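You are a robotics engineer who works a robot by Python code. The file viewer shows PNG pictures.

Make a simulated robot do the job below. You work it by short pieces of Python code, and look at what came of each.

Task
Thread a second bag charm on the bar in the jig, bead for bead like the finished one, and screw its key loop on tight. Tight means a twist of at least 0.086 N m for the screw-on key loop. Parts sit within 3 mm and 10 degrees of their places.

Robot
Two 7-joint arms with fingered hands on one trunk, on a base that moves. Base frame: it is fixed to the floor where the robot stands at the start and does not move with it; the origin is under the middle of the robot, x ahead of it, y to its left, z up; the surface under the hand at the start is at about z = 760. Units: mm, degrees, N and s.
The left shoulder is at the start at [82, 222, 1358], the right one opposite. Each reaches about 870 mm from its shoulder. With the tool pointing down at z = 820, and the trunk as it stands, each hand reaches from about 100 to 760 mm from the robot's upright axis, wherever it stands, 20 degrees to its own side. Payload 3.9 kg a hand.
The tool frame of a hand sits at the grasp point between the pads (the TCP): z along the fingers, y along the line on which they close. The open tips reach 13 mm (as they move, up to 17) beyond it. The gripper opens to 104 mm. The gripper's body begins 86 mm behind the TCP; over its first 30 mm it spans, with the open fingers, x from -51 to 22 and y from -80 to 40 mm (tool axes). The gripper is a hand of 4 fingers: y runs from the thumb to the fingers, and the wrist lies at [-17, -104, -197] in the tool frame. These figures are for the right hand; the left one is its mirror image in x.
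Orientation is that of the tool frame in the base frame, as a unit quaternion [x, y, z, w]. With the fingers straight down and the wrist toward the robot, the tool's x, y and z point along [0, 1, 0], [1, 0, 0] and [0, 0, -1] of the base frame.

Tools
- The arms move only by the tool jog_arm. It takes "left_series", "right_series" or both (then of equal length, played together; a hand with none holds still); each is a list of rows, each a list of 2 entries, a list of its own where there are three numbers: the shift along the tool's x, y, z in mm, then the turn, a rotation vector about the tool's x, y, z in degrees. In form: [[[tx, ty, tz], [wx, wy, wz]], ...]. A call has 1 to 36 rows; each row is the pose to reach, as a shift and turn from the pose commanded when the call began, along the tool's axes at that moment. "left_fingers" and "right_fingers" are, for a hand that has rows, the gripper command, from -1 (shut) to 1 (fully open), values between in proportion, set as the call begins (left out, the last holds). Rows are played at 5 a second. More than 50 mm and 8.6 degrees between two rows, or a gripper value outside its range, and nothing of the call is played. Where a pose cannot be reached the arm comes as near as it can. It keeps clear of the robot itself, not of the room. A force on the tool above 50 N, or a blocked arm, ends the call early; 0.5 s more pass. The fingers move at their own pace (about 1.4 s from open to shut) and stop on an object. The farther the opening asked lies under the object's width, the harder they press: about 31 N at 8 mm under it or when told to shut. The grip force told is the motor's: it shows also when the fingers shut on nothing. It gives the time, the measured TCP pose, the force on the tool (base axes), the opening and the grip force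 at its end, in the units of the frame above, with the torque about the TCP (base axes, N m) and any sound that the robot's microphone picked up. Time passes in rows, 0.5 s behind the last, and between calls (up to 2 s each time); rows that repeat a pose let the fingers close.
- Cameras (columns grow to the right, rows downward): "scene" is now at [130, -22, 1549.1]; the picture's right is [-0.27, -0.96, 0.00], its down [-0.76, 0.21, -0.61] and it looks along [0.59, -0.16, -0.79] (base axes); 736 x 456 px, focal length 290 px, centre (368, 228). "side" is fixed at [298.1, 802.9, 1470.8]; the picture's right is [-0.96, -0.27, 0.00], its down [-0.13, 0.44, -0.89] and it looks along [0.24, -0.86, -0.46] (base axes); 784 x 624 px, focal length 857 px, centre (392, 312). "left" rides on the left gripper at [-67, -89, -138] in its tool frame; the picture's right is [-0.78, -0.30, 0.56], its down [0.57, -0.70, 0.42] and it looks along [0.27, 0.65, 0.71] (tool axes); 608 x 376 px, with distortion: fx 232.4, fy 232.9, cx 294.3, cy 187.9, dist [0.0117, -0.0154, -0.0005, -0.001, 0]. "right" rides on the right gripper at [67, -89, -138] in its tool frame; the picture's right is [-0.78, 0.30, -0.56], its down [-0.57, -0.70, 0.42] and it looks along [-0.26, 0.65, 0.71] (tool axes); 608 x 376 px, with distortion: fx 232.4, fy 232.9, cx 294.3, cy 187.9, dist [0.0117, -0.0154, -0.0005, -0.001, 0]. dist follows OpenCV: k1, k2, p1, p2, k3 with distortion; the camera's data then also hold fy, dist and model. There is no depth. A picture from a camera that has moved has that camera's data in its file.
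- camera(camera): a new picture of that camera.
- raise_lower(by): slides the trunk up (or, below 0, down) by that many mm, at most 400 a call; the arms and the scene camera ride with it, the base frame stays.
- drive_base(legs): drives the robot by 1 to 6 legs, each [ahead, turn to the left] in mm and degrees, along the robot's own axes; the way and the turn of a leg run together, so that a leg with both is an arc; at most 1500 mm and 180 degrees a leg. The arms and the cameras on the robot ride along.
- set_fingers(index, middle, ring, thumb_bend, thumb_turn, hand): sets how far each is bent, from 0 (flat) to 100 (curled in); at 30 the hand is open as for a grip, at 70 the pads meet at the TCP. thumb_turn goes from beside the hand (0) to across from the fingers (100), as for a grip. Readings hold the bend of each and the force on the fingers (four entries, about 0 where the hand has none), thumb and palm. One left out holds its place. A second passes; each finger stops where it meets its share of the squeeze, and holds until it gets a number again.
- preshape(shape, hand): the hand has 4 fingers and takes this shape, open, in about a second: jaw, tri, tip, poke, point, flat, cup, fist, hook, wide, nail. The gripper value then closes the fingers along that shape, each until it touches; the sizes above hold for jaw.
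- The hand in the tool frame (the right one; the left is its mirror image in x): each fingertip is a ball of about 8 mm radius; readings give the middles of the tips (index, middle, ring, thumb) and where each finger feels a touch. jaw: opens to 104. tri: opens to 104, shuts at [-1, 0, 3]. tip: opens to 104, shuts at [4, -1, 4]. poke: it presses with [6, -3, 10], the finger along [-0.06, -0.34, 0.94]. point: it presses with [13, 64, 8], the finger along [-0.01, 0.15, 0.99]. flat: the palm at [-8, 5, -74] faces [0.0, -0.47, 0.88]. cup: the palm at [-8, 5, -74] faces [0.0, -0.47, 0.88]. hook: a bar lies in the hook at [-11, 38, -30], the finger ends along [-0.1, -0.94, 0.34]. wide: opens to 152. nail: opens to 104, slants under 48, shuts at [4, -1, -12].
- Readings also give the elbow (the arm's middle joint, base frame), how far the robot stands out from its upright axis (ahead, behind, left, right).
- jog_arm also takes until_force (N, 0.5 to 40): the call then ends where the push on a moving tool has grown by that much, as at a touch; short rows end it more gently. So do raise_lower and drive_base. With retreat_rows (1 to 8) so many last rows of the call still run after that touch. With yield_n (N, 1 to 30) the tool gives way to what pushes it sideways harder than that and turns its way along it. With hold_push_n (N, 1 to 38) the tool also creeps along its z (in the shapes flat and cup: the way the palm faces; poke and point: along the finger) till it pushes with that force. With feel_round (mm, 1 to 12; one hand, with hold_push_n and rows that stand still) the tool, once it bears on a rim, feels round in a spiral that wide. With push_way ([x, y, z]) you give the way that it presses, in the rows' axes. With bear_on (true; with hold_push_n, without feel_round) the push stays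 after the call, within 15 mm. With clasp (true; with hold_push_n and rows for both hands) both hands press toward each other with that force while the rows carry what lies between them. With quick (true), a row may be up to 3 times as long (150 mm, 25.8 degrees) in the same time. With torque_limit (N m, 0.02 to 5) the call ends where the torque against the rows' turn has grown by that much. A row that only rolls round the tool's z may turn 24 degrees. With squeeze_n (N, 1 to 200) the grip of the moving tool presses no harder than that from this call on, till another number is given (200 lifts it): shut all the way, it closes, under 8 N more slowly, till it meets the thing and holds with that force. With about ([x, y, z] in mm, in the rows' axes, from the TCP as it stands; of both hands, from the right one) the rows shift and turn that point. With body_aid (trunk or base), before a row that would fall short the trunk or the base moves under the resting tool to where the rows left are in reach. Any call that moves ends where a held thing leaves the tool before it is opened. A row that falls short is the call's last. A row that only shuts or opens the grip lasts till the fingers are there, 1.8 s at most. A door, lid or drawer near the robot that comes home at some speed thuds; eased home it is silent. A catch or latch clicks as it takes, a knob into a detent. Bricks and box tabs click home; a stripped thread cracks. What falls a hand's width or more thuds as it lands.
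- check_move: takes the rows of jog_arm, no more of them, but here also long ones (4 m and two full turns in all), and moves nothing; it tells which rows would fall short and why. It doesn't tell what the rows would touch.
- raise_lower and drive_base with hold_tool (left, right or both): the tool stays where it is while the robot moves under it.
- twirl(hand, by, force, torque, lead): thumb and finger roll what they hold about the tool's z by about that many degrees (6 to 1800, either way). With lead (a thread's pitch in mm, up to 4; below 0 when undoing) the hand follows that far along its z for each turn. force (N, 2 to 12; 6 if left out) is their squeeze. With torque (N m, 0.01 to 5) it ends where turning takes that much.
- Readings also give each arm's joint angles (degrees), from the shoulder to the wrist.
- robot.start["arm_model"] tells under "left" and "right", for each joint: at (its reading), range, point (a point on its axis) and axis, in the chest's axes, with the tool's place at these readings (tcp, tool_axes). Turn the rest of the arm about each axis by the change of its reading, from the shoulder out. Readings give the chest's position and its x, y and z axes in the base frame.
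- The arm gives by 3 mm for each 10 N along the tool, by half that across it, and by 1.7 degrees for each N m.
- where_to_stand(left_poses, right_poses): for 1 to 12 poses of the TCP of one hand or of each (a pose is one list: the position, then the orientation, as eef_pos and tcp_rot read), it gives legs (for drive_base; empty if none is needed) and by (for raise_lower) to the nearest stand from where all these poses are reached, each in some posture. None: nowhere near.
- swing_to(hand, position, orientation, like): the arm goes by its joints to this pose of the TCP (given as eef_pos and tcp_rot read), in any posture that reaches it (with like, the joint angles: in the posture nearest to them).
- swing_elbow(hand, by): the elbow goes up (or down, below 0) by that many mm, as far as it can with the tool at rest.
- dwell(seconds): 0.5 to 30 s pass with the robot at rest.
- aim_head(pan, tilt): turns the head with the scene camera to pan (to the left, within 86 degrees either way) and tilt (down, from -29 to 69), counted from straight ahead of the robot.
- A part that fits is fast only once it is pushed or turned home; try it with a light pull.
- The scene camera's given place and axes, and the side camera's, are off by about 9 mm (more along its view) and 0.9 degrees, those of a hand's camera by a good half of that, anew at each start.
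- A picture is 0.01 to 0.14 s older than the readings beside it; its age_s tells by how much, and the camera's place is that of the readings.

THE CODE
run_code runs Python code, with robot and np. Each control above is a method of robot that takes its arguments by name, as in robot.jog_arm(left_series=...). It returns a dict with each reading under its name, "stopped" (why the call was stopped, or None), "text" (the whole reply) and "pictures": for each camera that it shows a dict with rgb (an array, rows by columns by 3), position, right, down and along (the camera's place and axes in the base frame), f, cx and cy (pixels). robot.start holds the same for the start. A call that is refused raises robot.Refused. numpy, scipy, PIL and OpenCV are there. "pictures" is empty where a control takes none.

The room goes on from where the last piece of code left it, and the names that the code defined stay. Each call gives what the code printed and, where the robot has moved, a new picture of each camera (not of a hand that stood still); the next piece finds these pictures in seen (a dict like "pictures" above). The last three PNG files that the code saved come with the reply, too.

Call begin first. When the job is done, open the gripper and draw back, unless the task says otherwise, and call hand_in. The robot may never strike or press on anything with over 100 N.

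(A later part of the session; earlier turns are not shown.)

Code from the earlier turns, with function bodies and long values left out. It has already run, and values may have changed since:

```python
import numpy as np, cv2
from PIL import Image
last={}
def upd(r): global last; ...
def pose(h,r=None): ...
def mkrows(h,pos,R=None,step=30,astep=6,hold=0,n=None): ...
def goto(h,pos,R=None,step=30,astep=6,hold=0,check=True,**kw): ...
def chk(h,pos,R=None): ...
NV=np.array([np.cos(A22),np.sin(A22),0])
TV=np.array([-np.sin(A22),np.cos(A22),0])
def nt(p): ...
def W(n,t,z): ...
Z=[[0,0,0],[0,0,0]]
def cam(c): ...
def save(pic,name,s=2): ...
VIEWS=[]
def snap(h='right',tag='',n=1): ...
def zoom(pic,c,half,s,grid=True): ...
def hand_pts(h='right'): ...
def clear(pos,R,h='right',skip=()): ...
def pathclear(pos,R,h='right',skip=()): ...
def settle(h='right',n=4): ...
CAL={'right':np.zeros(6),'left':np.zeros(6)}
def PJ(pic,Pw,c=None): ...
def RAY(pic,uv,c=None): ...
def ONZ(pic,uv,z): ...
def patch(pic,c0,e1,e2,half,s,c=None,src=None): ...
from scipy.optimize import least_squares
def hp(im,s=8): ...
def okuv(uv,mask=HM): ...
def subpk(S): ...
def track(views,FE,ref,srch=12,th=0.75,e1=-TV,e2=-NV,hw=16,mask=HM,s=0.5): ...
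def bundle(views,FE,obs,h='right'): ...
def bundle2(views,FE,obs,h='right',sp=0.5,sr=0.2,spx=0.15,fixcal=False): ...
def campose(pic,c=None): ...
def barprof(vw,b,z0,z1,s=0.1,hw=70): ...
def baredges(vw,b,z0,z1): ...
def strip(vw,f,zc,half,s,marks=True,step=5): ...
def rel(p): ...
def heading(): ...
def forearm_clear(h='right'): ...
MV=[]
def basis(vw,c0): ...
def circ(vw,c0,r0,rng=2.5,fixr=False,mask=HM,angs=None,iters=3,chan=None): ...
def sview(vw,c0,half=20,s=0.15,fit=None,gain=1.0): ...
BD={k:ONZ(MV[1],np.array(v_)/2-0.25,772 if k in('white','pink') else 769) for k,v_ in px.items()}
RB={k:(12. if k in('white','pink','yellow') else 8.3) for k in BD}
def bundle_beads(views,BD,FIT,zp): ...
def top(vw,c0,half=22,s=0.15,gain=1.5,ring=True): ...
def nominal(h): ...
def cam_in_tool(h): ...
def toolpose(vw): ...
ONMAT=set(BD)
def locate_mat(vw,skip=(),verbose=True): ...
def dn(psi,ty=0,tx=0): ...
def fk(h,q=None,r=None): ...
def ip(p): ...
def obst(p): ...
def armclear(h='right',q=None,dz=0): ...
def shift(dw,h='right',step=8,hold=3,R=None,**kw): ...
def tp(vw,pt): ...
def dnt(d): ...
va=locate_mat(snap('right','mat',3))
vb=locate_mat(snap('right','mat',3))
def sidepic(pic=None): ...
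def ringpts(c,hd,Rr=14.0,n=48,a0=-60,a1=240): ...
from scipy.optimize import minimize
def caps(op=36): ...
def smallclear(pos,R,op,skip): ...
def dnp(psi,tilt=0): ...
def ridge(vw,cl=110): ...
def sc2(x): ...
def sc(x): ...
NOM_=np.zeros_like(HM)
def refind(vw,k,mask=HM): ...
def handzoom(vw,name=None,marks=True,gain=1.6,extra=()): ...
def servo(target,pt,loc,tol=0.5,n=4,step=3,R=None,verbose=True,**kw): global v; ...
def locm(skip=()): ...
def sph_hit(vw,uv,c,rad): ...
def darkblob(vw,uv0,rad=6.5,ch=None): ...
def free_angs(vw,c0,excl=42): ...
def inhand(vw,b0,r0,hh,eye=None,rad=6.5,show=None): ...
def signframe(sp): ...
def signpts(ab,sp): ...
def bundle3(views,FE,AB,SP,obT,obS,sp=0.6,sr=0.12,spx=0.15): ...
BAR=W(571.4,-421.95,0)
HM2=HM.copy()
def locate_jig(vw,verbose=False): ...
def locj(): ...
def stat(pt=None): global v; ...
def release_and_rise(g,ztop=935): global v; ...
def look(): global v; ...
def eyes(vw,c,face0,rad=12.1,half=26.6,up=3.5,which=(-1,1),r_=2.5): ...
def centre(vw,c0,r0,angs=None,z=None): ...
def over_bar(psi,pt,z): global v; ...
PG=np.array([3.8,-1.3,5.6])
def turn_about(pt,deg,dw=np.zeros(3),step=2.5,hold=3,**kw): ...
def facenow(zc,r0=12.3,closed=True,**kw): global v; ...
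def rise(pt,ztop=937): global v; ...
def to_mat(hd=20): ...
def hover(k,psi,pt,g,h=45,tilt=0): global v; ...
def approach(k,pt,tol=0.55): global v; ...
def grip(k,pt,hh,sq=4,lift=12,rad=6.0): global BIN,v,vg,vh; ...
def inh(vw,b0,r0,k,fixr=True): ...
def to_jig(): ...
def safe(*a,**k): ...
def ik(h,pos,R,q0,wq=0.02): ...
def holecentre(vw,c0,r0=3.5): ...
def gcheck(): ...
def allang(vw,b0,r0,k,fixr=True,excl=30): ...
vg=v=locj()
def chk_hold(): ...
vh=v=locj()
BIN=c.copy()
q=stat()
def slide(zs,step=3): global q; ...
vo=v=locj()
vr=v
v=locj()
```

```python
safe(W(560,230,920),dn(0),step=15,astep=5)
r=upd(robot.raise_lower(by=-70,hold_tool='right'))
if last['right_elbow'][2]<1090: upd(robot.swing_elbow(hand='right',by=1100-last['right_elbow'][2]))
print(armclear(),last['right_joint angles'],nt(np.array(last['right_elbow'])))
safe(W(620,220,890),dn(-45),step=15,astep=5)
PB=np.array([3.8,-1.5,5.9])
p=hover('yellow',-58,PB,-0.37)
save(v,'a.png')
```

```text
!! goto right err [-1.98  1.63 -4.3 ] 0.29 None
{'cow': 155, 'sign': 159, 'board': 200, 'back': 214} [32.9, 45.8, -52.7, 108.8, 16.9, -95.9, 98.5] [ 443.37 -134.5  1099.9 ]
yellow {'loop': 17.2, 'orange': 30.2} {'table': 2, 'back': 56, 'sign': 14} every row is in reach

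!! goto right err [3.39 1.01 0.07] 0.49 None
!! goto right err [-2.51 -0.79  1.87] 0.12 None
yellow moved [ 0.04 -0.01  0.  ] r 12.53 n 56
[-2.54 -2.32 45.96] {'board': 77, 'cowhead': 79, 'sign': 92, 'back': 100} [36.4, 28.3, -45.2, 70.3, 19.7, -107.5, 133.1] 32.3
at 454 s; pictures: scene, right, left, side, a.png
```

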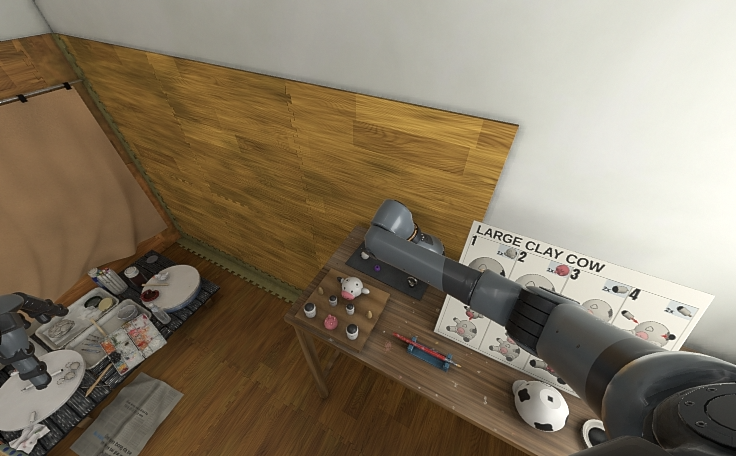

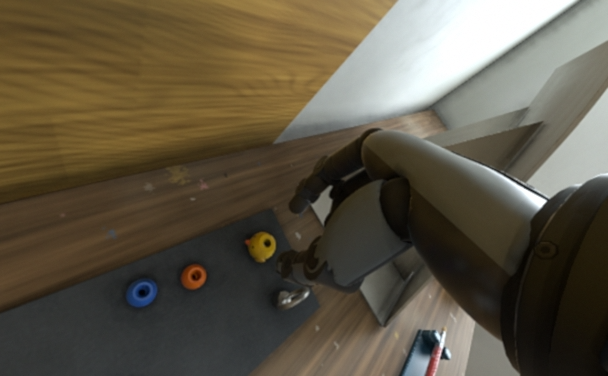

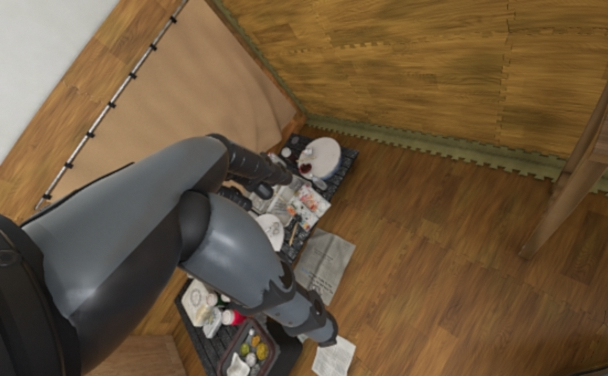

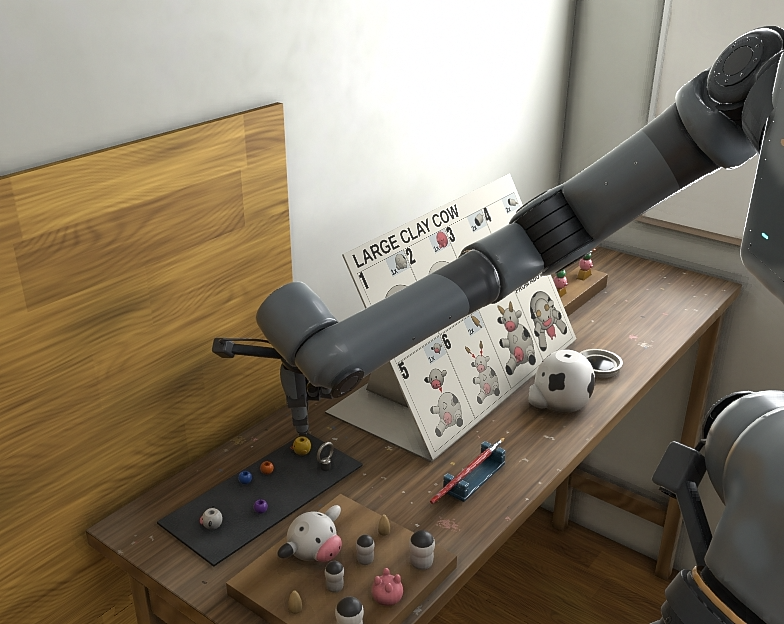

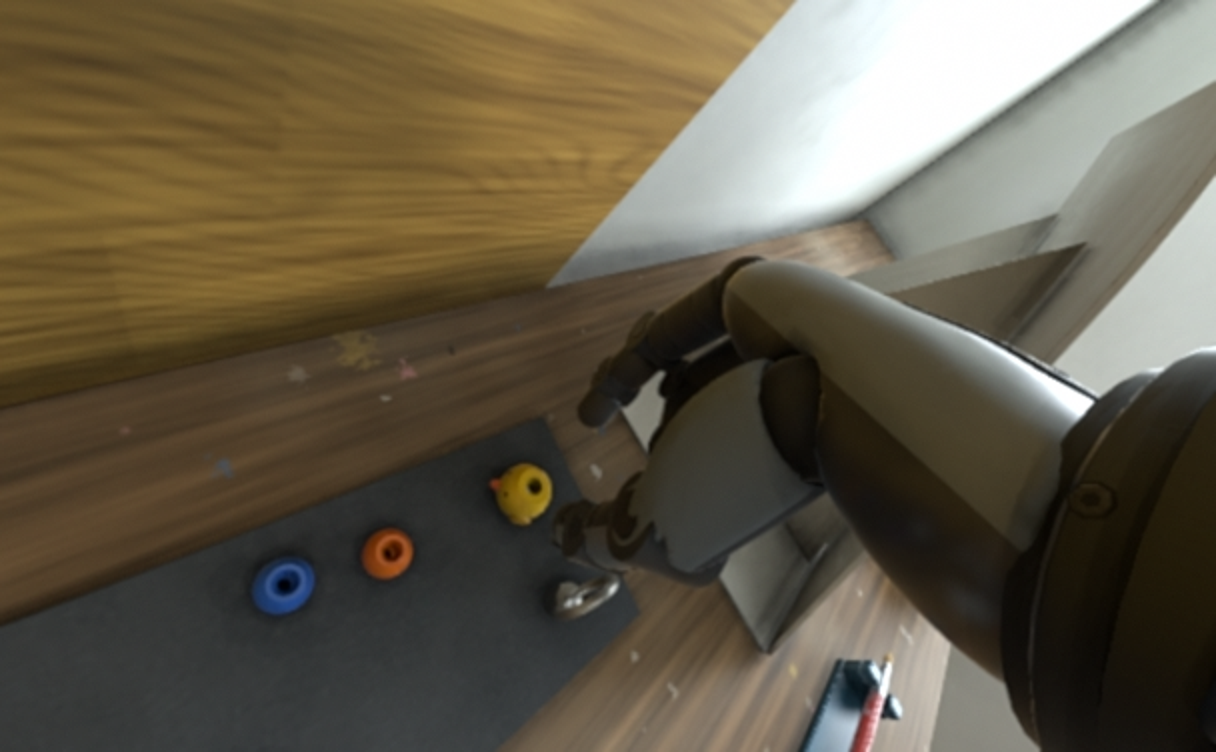

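```python
ims=[]
for c in (MV[0],va,vb,v):
    im,_=patch(c,W(620,250,759.3),-TV,-NV,(380,260),0.6);im=np.clip(im*1.4,0,255).astype(np.uint8)
    for t_ in range(50,480,50):
        j=int(380+(250-t_)/0.6); cv2.line(im,(j,0),(j,10),(255,255,0)); cv2.putText(im,str(t_),(j-15,22),0,0.4,(255,0,0))
    for n_ in range(500,780,50):
        i=int(260+(620-n_)/0.6); cv2.line(im,(0,i),(10,i),(255,255,0)); cv2.putText(im,str(n_),(12,i+4),0,0.4,(255,0,0))
    ims.append(im)
Image.fromarray(np.vstack([np.hstack(ims[:2]),np.hstack(ims[2:])])).save('a.png')
print([(x['i'],x['tag']) for x in VIEWS if nt(x['tcp'])[1]>100])
```

```text
[(13, 'mat'), (14, 'mat'), (15, 'mat'), (16, 'mat'), (17, 'mat'), (18, 'hover'), (19, 'hover'), (20, 'mat'), (21, 'mat'), (22, 'hover'), (23, 'hover'), (24, 'grasp'), (25, 'closed'), (26, 'held'), (27, 'held'), (28, 'held'), (29, 'held'), (30, 'open'), (31, 'hover'), (32, 'm'), (33, 'm'), (34, 'm'), (35, 'm'), (36, 'm'), (37, 'm'), (38, 'm'), (39, 'm'), (69, 'm'), (70, 'm'), (71, 'm'), (72, 'm'), (73, 'm'), (74, 'm'), (75, 'm'), (76, 'm'), (77, 'm'), (111, 'm')]
at 454 s; pictures: a.png
```

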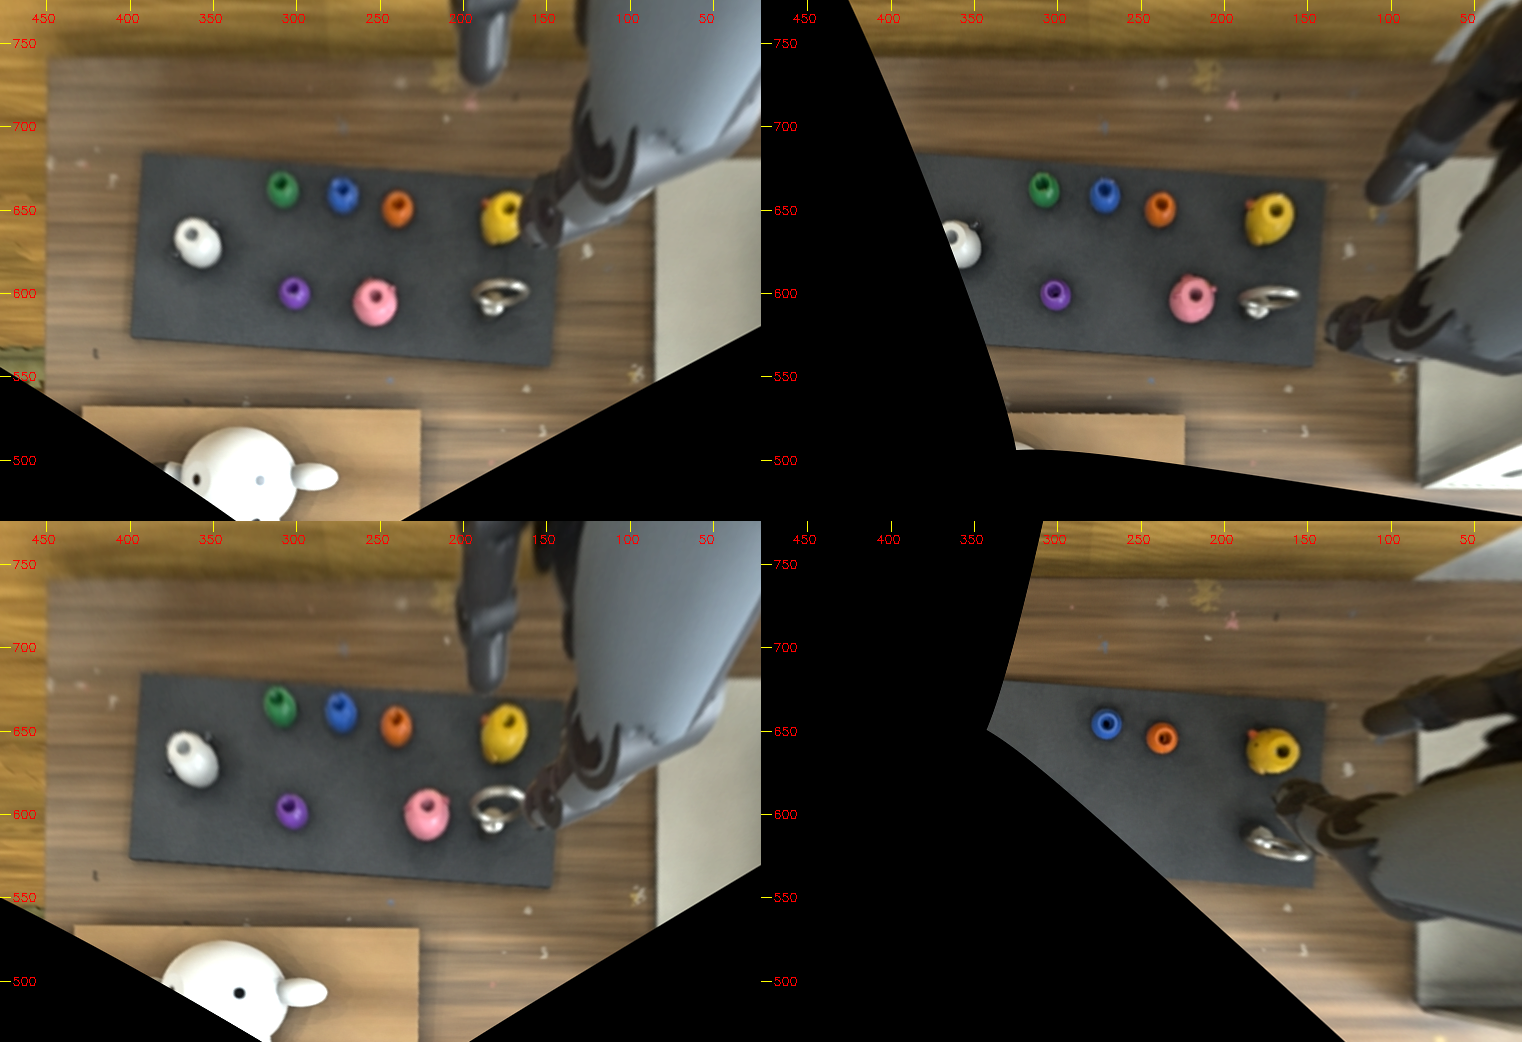

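```python
def topx(j,i,z=759.3): return W(620-(i-260)*0.6,250-(j-380)*0.6,z)
vy=v
L1=[(113,180),(82,163),(96,354),(390,380),(349,398),(527,388),(542,431),(636,374),(587,251),(283,404)]
L2=[(445,74),(471,101),(401,81),(515,96),(311,85),(446,117),(343,126)]
MF=np.array([topx(*q) for q in L1+L2]+[topx(143,152,761),topx(131,337,761),topx(551,366,761),topx(564,181,761)])
MREF=[MV[0]]*len(L1)+[vy]*len(L2)+[MV[0]]*3+[vy]
NT_=len(L1)+len(L2)
MVS=[VIEWS[i] for i in (13,14,15,16,17,18,19,20,21,22,23,24,26,27,28,31,32,33,39,69,70,73,75,111)]
BK=['white','blue','orange','purple','yellow']
bob=[]
for vi,vw in enumerate(MVS):
    for j,k in enumerate(BK):
        f=circ(vw,BD[k],RB[k]+.2,2.5,mask=HM2)
        if f and f['n']>45 and abs(f['r']-RB[k]-.3)<0.6: bob.append((vi,len(MF)+j,f['uv'],1))
BQ=np.array([BD[k] for k in BK])
for it in range(2):
    ob=track(MVS,MF,MREF,srch=6 if it==0 else 4,th=0.8,mask=HM2)
    allo=ob+bob;nq=len(MF)+len(BK)
    byv={vi:(np.array([k for v_,k,uv,_ in allo if v_==vi]),np.array([uv for v_,k,uv,_ in allo if v_==vi])) for vi in range(len(MVS))}
    Q0=np.r_[MF,BQ]
    def res(x):
        Q=x[:3*nq].reshape(-1,3);D=x[3*nq:].reshape(-1,6)
        rr=[((PJ(MVS[vi],Q[ks],CAL['right']+D[vi])-uvs)/np.where(ks<NT_,0.12,0.25)[:,None]).ravel() for vi,(ks,uvs) in byv.items() if len(ks)]
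        zt=Q[:NT_,2];zc=Q[NT_:len(MF),2]
        return np.r_[np.concatenate(rr),(zt-zt.mean())/0.03,(zc-zc.mean())/0.1,(Q-Q0).ravel()*0.01,(D/np.r_[[.6]*3,[.12]*3]).ravel()]
    s=least_squares(res,np.r_[Q0.ravel(),np.concatenate([vw['c']-CAL['right'] for vw in MVS])],loss='soft_l1',f_scale=2,max_nfev=25)
    Q=s.x[:3*nq].reshape(-1,3);D=s.x[3*nq:].reshape(-1,6);MF=Q[:len(MF)];BQ=Q[len(MF):]
    for vi,vw in enumerate(MVS): vw['c']=CAL['right']+D[vi]
    print(len(ob),len(bob),'med',np.median(np.abs(s.fun[:2*len(allo)])),'ztable',MF[:NT_,2].mean(),'mat',MF[NT_:,2])
for k,q in zip(BK,BQ): print(k,nt(q),dnt(q-BD[k]))
print(D[:,:3].mean(0),D[:,:3].std(0))
print([len(byv[i][0]) for i in byv])
```

```text
194 88 med 0.3123579006538222 ztable 759.913923634881 mat [760.97 760.98 760.95 761.01]
193 88 med 0.2998466092151659 ztable 759.8765222482098 mat [761.01 761.01 761.   761.05]
white [623.15 355.04 773.91] [-1.   -0.16  2.22]
blue [652.42 272.75 770.59] [-1.27  0.75  2.01]
orange [644.34 241.27 770.69] [-1.27  0.99  2.14]
purple [596.27 300.75 770.32] [-0.33  0.45  1.8 ]
yellow [637.52 180.68 773.87] [-1.18  1.55  2.14]
[0.1  0.03 0.06] [0.56 0.36 0.75]
[17, 14, 10, 15, 11, 14, 11, 15, 15, 14, 12, 12, 12, 10, 7, 13, 11, 11, 11, 10, 9, 7, 8, 12]
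at 454 s; pictures: none, as the robot has not moved
```

```python
for k,q_ in zip(BK,BQ): BD[k]=q_.copy()
MREF=[dict(x) for x in MREF]
def locate_mat(vw,skip=(),verbose=True):
    vw.pop('c',None);bo=[]
    for k in ONMAT:
        if k in skip: continue
        f=circ(vw,BD[k],RB[k]+.2,3,mask=HM2)
        if f and f['n']>42 and abs(f['r']-RB[k]-.3)<0.7: bo.append((BD[k],f['uv'],0.25))
    for sr_ in (8,4):
        ob=[(MF[k],uv,0.12 if k<NT_ else 0.25) for _,k,uv,_ in track([vw],MF,MREF,srch=sr_,th=0.8,mask=HM2)]+bo
        Q=np.array([o[0] for o in ob]);U=np.array([o[1] for o in ob]);Sg=np.array([o[2] for o in ob])[:,None]
        s=least_squares(lambda x:np.r_[((PJ(vw,Q,CAL['right']+x)-U)/Sg).ravel(),x/np.r_[[0.9]*3,[.12]*3]],np.zeros(6),loss='soft_l1',f_scale=1.5);vw['c']=CAL['right']+s.x
    if verbose or len(ob)<5: print('locate',len(ob),len(bo),s.x,'med',np.median(np.abs(s.fun[:-6])))
    return vw
LV=[MV[0],MV[1],MV[2],va,vb,vy];G=[ridge(vw) for vw in LV]
best=minimize(sc2,[589,187,789,90],method='Nelder-Mead',options=dict(initial_simplex=np.array([589,187,789,90])+np.r_[np.zeros((1,4)),np.diag([1,1,1,4])]));print(best.x);LOOP=np.r_[best.x,13.5]
v=locate_mat(snap('right','m',2))
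PB=np.array([4.0,-1.8,4.1])
p=approach('yellow',PB);v0=v
handzoom(v,'a.png',extra=[p]);
```

```text
[588.05 188.06 790.05  88.59]
locate 10 1 [ 0.9   0.18 -0.26 -0.02  0.02  0.02] med 0.17593725620853226
yellow moved [-0.28  0.31  0.  ] r 12.37 n 41
  servo err [-0.99  1.06  0.94]
yellow moved [-0.4   0.29  0.  ] r 12.49 n 59
  err [ 0.6  -1.07 -0.54] [0.42, -0.49, 0.46] [0.0, 0.0, 0.1, 0.0, 0.1, 0.1]
  err [ 0.22 -0.07 -0.56] [0.26, -0.06, 0.34] [0.2, 0.0, 0.0, 0.0, 0.0, 0.0]
  err [0.26 0.02 0.26] [-0.08, -0.27, -0.01] [0.0, 0.1, 0.0, 0.0, 0.1, 0.0]
yellow moved [-0.33  0.31  0.  ] r 12.53 n 62
at 461 s; pictures: scene, right, side, a.png
```

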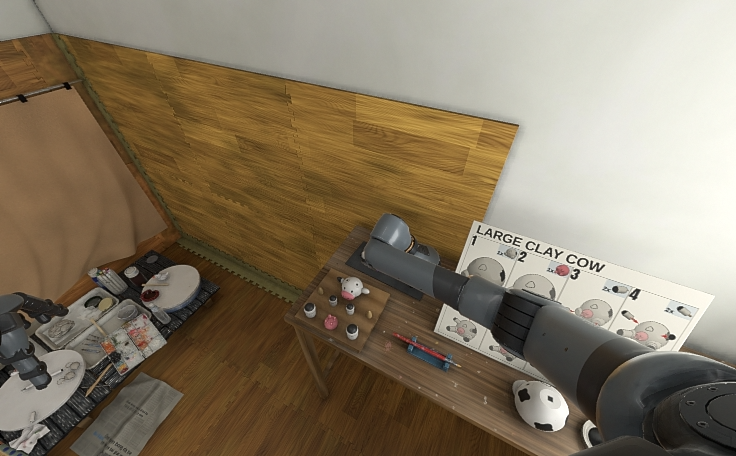

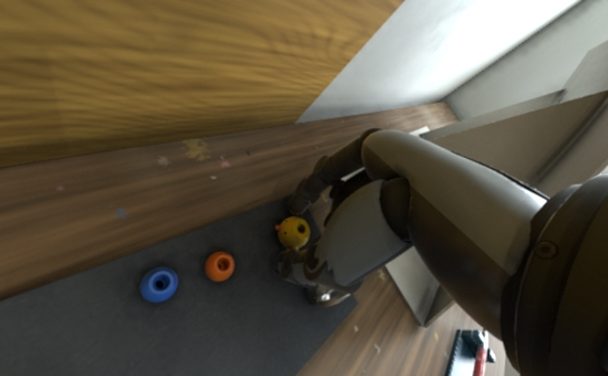

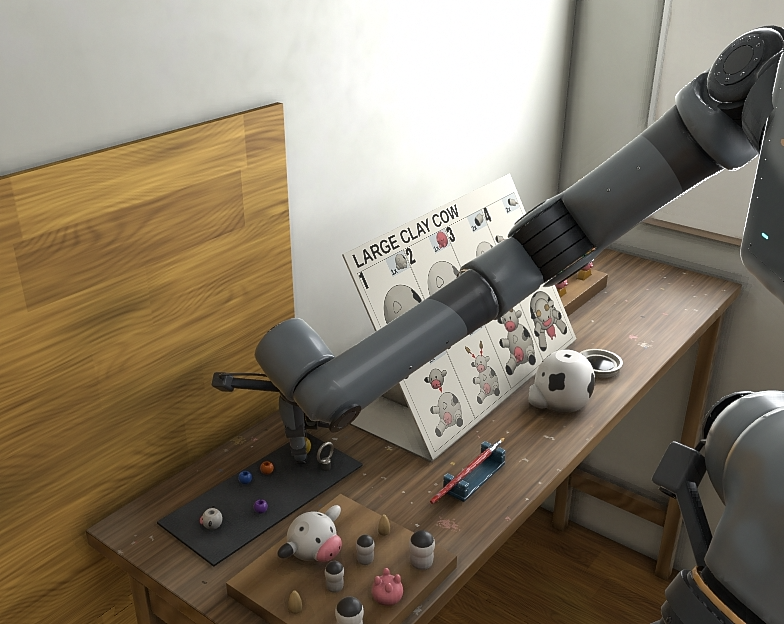

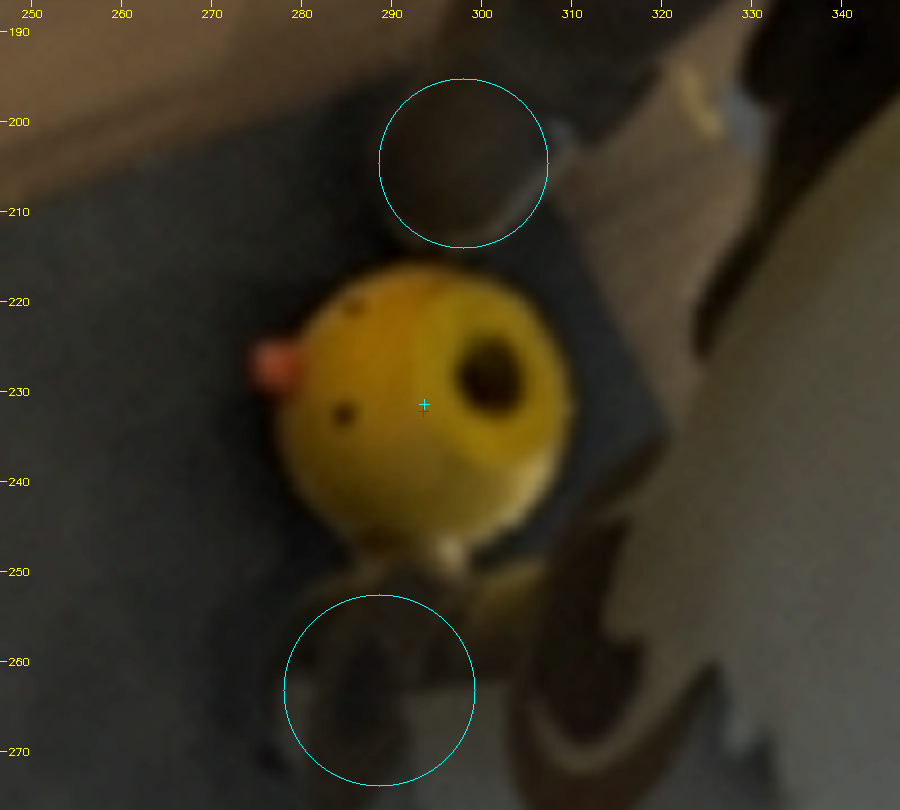

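```python
abc=grip('yellow',PB,10.2)
for x in (vg,vh): inhand(x,BIN,12.5,10.2,eye=(284.6,232.5))
print('face on mat before',eyes(v0,p,52))
```

```text
yellow moved [-0.33  0.31  0.  ] r 12.53 n 62
18.9 [[7.7, 15.6, 4.7], [-11.2, -2.7, -53.3], [-29.7, -5.9, -60.4], [0.1, -20.8, 2.8]] [[5.6, 10.3, 6.2], None, None, [0.1, -14.2, 5.5]] [4.4, 0.1, 0.0, 0.1, 4.5, 0.0] [0.1, 0.01, 0.49]
shifted [-1.28  0.01  0.  ]
c [ 3.87 -1.74  4.26] r 12.44 n 65 axis tilt(x,y) deg [ 0.24 -2.39] hole px 4.0
c [ 2.72 -2.54  4.6 ] r 12.58 n 67 axis tilt(x,y) deg [ 1.07 -1.85] hole px 4.1
c [ 2.84 -2.68  4.75] r 12.47 n 67 axis tilt(x,y) deg [ 0.51 -1.  ] hole px 4.1
[[7.7, 15.6, 4.7], [-11.2, -2.7, -53.3], [-29.3, -6.3, -61.1], [0.1, -20.8, 2.8]] [[6.1, 11.0, 6.0], None, None, [0.3, -13.8, 4.6]] [4.1, 0.0, 0.1, 0.1, 4.2, 0.0]
c [ 2.72 -2.55  4.61] r 12.59 n 68 axis tilt(x,y) deg [ 1.03 -1.76] hole px 4.1 eye az(tool, from y to x) 136.4 up 3.9
c [ 2.85 -2.67  4.75] r 12.46 n 66 axis tilt(x,y) deg [ 0.45 -1.05] hole px 4.1 eye az(tool, from y to x) 133.8 up 4.6
face on mat before [(35.1, -1.2), (45.9, 4.1)]
at 465 s; pictures: scene, right, side, a.png
```

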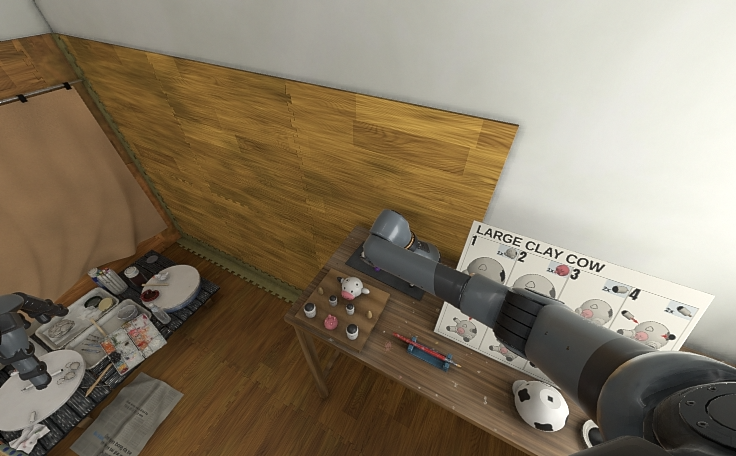

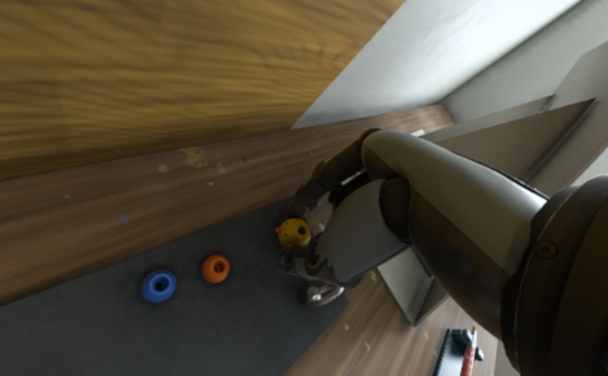

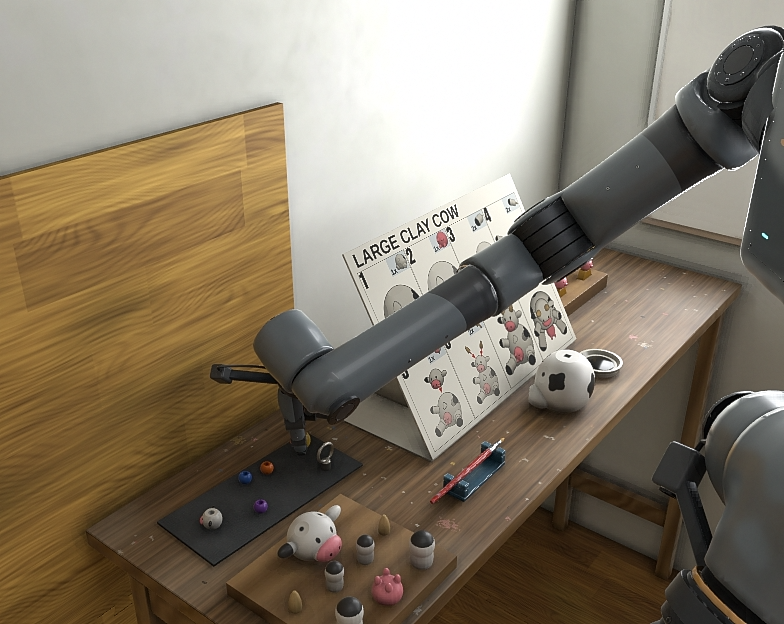

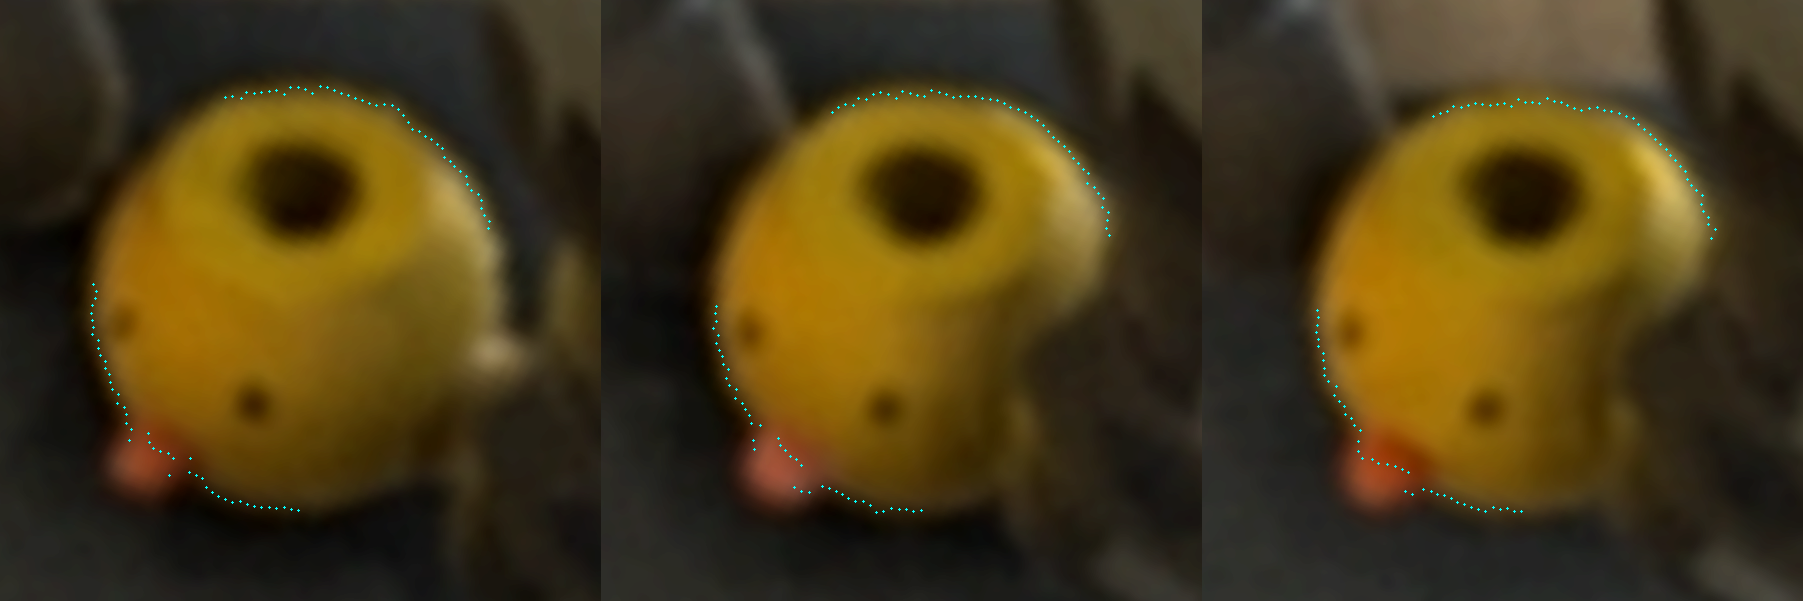

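```python
res_=[]
for n_ in range(580,625,3):
    for t_ in range(225,275,3):
        b=W(n_,t_,773.9);R=dn(45);c1=min(smallclear(b-R.apply(BIN),R,32,[]).values())
        R2=dn(-3);c2=min(smallclear(b-R2.apply(PB),R2,32,[]).values())
        res_.append((min(c1,c2),n_,t_,c1,c2))
best=sorted(res_,reverse=True)[:4];print(best)
tgt=W(best[0][1],best[0][2],773.9);R=dn(45)
print({a:round(x) for a,x in clear(tgt-R.apply(BIN),R).items() if x<60})
shift(np.array([0,0,33.]),step=4,hold=0);chk_hold()
safe(tgt+[0,0,45]-dn(-58).apply(BIN),dn(-58),step=8,margin=10);chk_hold()
safe(tgt+[0,0,30]-R.apply(BIN),R,step=10,astep=4,hold=3,margin=10);chk_hold()
v=locate_mat(snap('right','m',2));c=inhand(v,BIN,12.5,10.2,eye=(284.6,232.5));print(dnt(tp(v,BIN)-tgt),armclear(dz=-30))
handzoom(v,'a.png');
```

```text
[(9.1, 586, 249, 9.4, 9.1), (8.6, 583, 249, 8.6, 8.6), (8.4, 589, 249, 10.4, 8.4), (8.1, 595, 255, 8.1, 8.4)]
{'table': 3, 'sign': 48, 'board': 57}
locate 9 2 [-0.61 -0.25  0.28 -0.02  0.02  0.02] med 0.47766437853398713
c [ 3.09 -2.52  4.77] r 12.39 n 78 axis tilt(x,y) deg [-0.86 -5.42] hole px 3.8 eye az(tool, from y to x) 130.2 up 4.9
[-1.02  0.23 28.87] {'sign': 63, 'board': 83, 'table': 132, 'back': 143}
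at 475 s; pictures: scene, right, side, a.png
```

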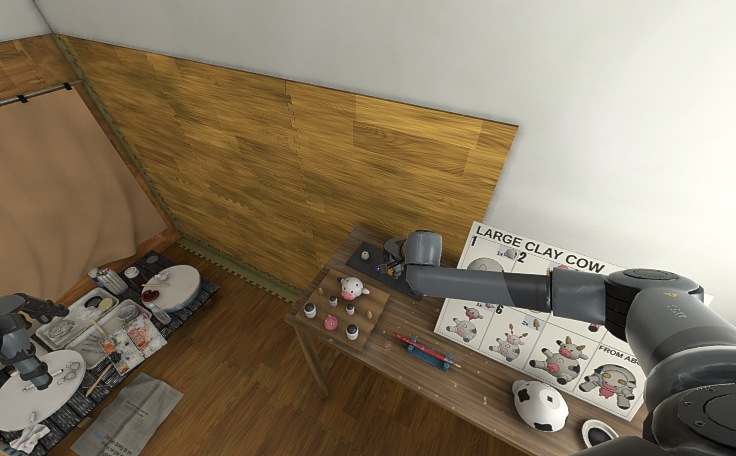

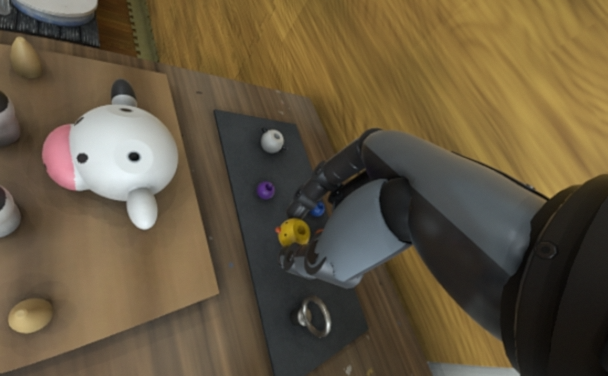

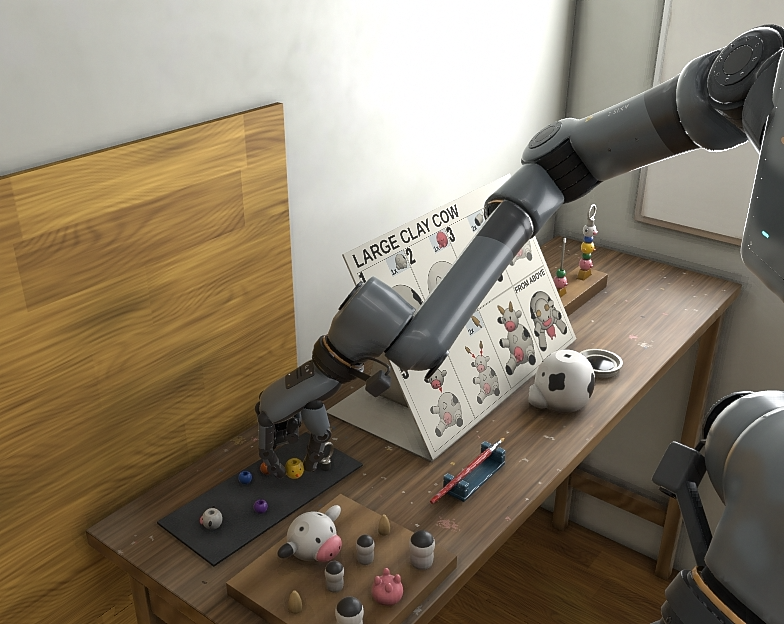

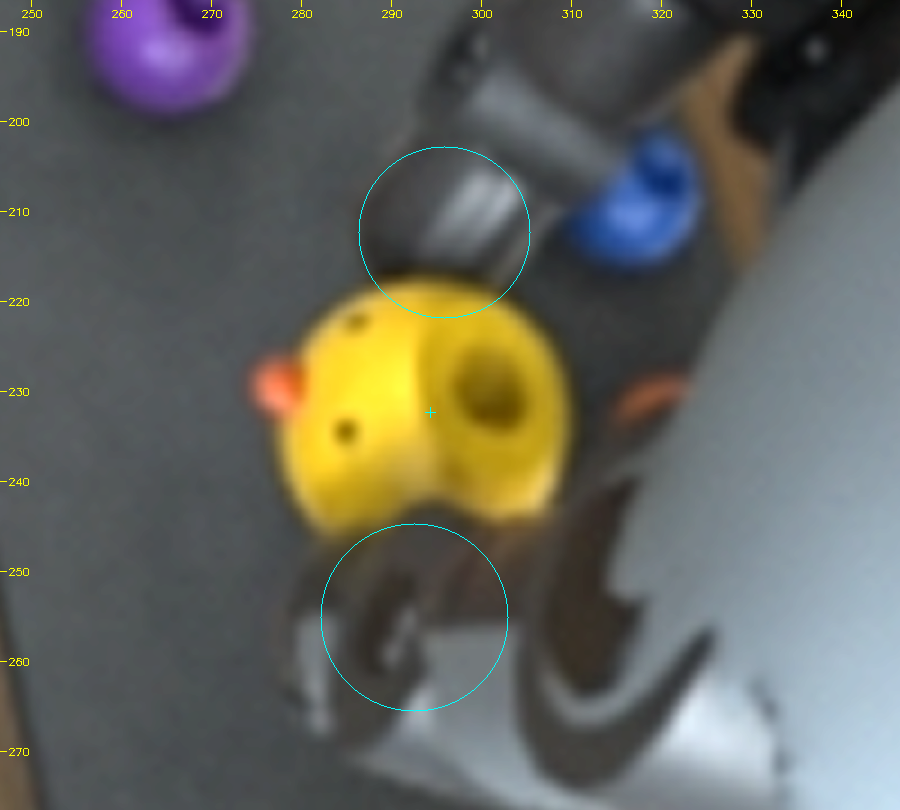

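```python
def putdown(k,tgt,g):
    global v
    servo(tgt+[0,0,5],BIN,locm(),tol=0.8,n=1,step=4)
    e=tgt-tp(v,BIN);shift(np.array([0,0,e[2]-0.2]),step=1.2,until_force=1.5);settle(n=2)
    v=locm()();print('down',dnt(tp(v,BIN)-tgt),last.get('right_mean force'))
    if tp(v,BIN)[2]-tgt[2]>0.6 and last['right_mean force'][2]<0.5:
        shift(np.array([0,0,tgt[2]-tp(v,BIN)[2]]),step=1,until_force=1.5);settle(n=2);v=locm()();print('down',dnt(tp(v,BIN)-tgt),last.get('right_mean force'))
    BD[k]=tp(v,BIN);BD[k][2]=tgt[2]
    upd(robot.jog_arm(right_series=[Z]*5,right_fingers=g))
    v=locm()();p=refind(v,k,NOM_);BD[k]=p
    shift(np.array([0,0,45.]),step=6,hold=1)
putdown('yellow',tgt,-0.37)
R=dn(-3);safe(BD['yellow']+[0,0,45]-R.apply(PB),R,step=10,astep=5,hold=3,margin=10)
v=locm()();p=refind(v,'yellow',NOM_);BD['yellow']=p;ONMAT.add('yellow');print(eyes(v,p,152))
Image.fromarray(np.hstack([top(v,p+[0,0,3.5],20,0.08),sview(v,p,20,0.08,None,1.3)])).save('a.png')
```

```text
servo err [ 0.97  0.29 -0.25]
down [ 0.9  -0.09  0.12] [-0.18, -0.17, 0.62]
yellow moved [-0.24  0.22  0.  ] r 12.35 n 59
yellow moved [0.15 0.05 0.  ] r 12.37 n 48
[(145.1, -0.1), (146.3, 3.6)]
at 486 s; pictures: scene, right, side, a.png
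```

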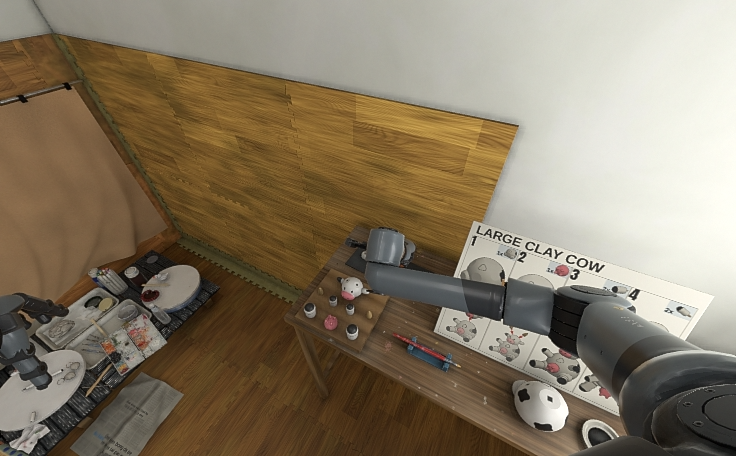

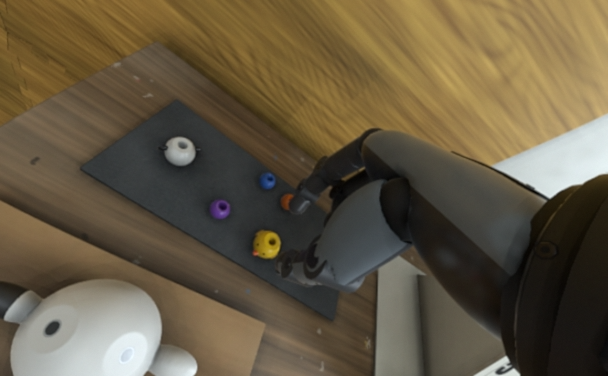

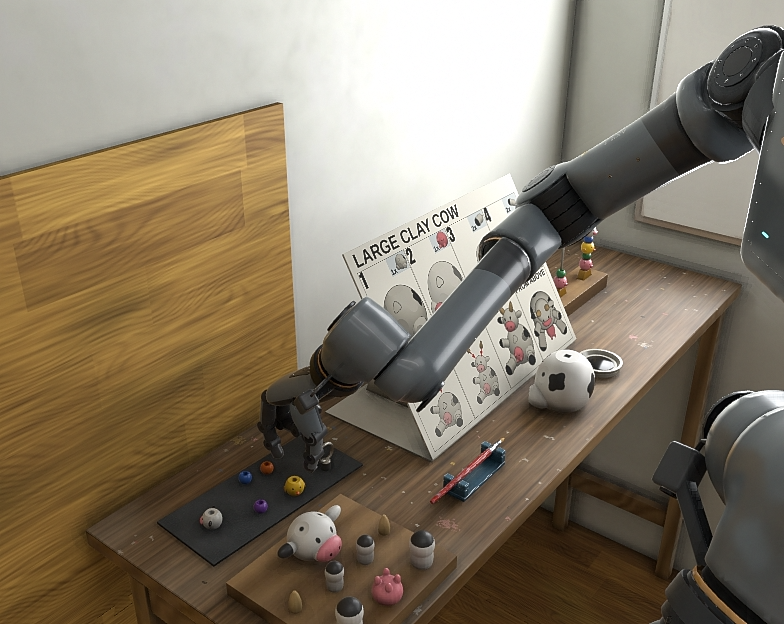

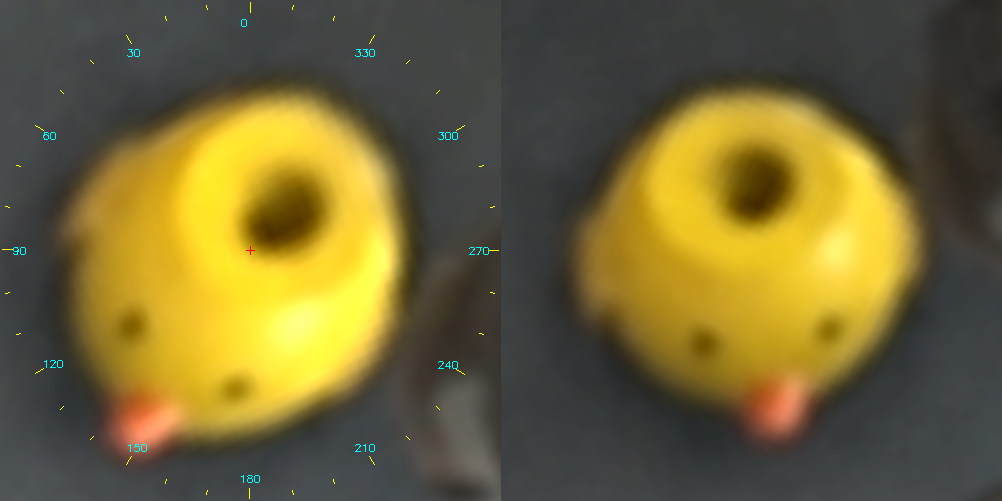

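```python
PB=np.array([3.8,-1.9,4.0])
p=approach('yellow',PB);v0=v
abc=grip('yellow',PB,10.2)
print(eyes(vh,tp(vh,BIN),150,which=(-1,)))
handzoom(vh,'b.png');
```

```text
yellow moved [0.08 0.11 0.  ] r 12.26 n 54
  servo err [ 0.69 -0.35 -0.37]
yellow moved [0.  0.1 0. ] r 12.36 n 52
  err [ 0.08 -0.94  0.89] [0.08, -0.01, 0.2] [0.0, 0.0, 0.0, 0.1, 0.0, 0.1]
  err [-0.31  0.4  -0.23] [-0.05, -0.23, -0.19] [0.0, 0.0, 0.1, 0.1, 0.0, 0.0]
yellow moved [-0.03  0.    0.  ] r 12.45 n 51
yellow moved [-0.03  0.    0.  ] r 12.45 n 51
16.6 [[9.2, 14.2, 3.8], [-11.3, -4.1, -52.9], [-30.2, -6.1, -61.0], [0.4, -19.3, 2.7]] [[7.7, 9.7, 2.4], None, None, [0.6, -11.8, 4.7]] [4.4, 0.1, 0.0, 0.0, 4.2, 0.0] [-0.03, 0.0, 0.05]
shifted [-0.28 -0.52  0.  ]
c [ 3.38 -1.45  3.7 ] r 12.47 n 74 axis tilt(x,y) deg [-1.11 -4.52] hole px 3.7
c [ 2.83 -1.82  3.67] r 12.50 n 72 axis tilt(x,y) deg [-1.83 -5.6 ] hole px 3.9
c [ 2.72 -1.95  3.7 ] r 12.53 n 71 axis tilt(x,y) deg [-1.16 -4.98] hole px 3.9
[[9.2, 14.2, 3.8], [-11.3, -4.1, -52.9], [-30.2, -6.1, -61.0], [0.4, -19.3, 2.7]] [[7.5, 9.7, 3.0], None, None, [-0.5, -12.3, 4.0]] [4.3, 0.0, 0.0, 0.0, 4.1, 0.0]
[(157.2, 3.9)]
at 496 s; pictures: scene, right, side, a.png, b.png
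```

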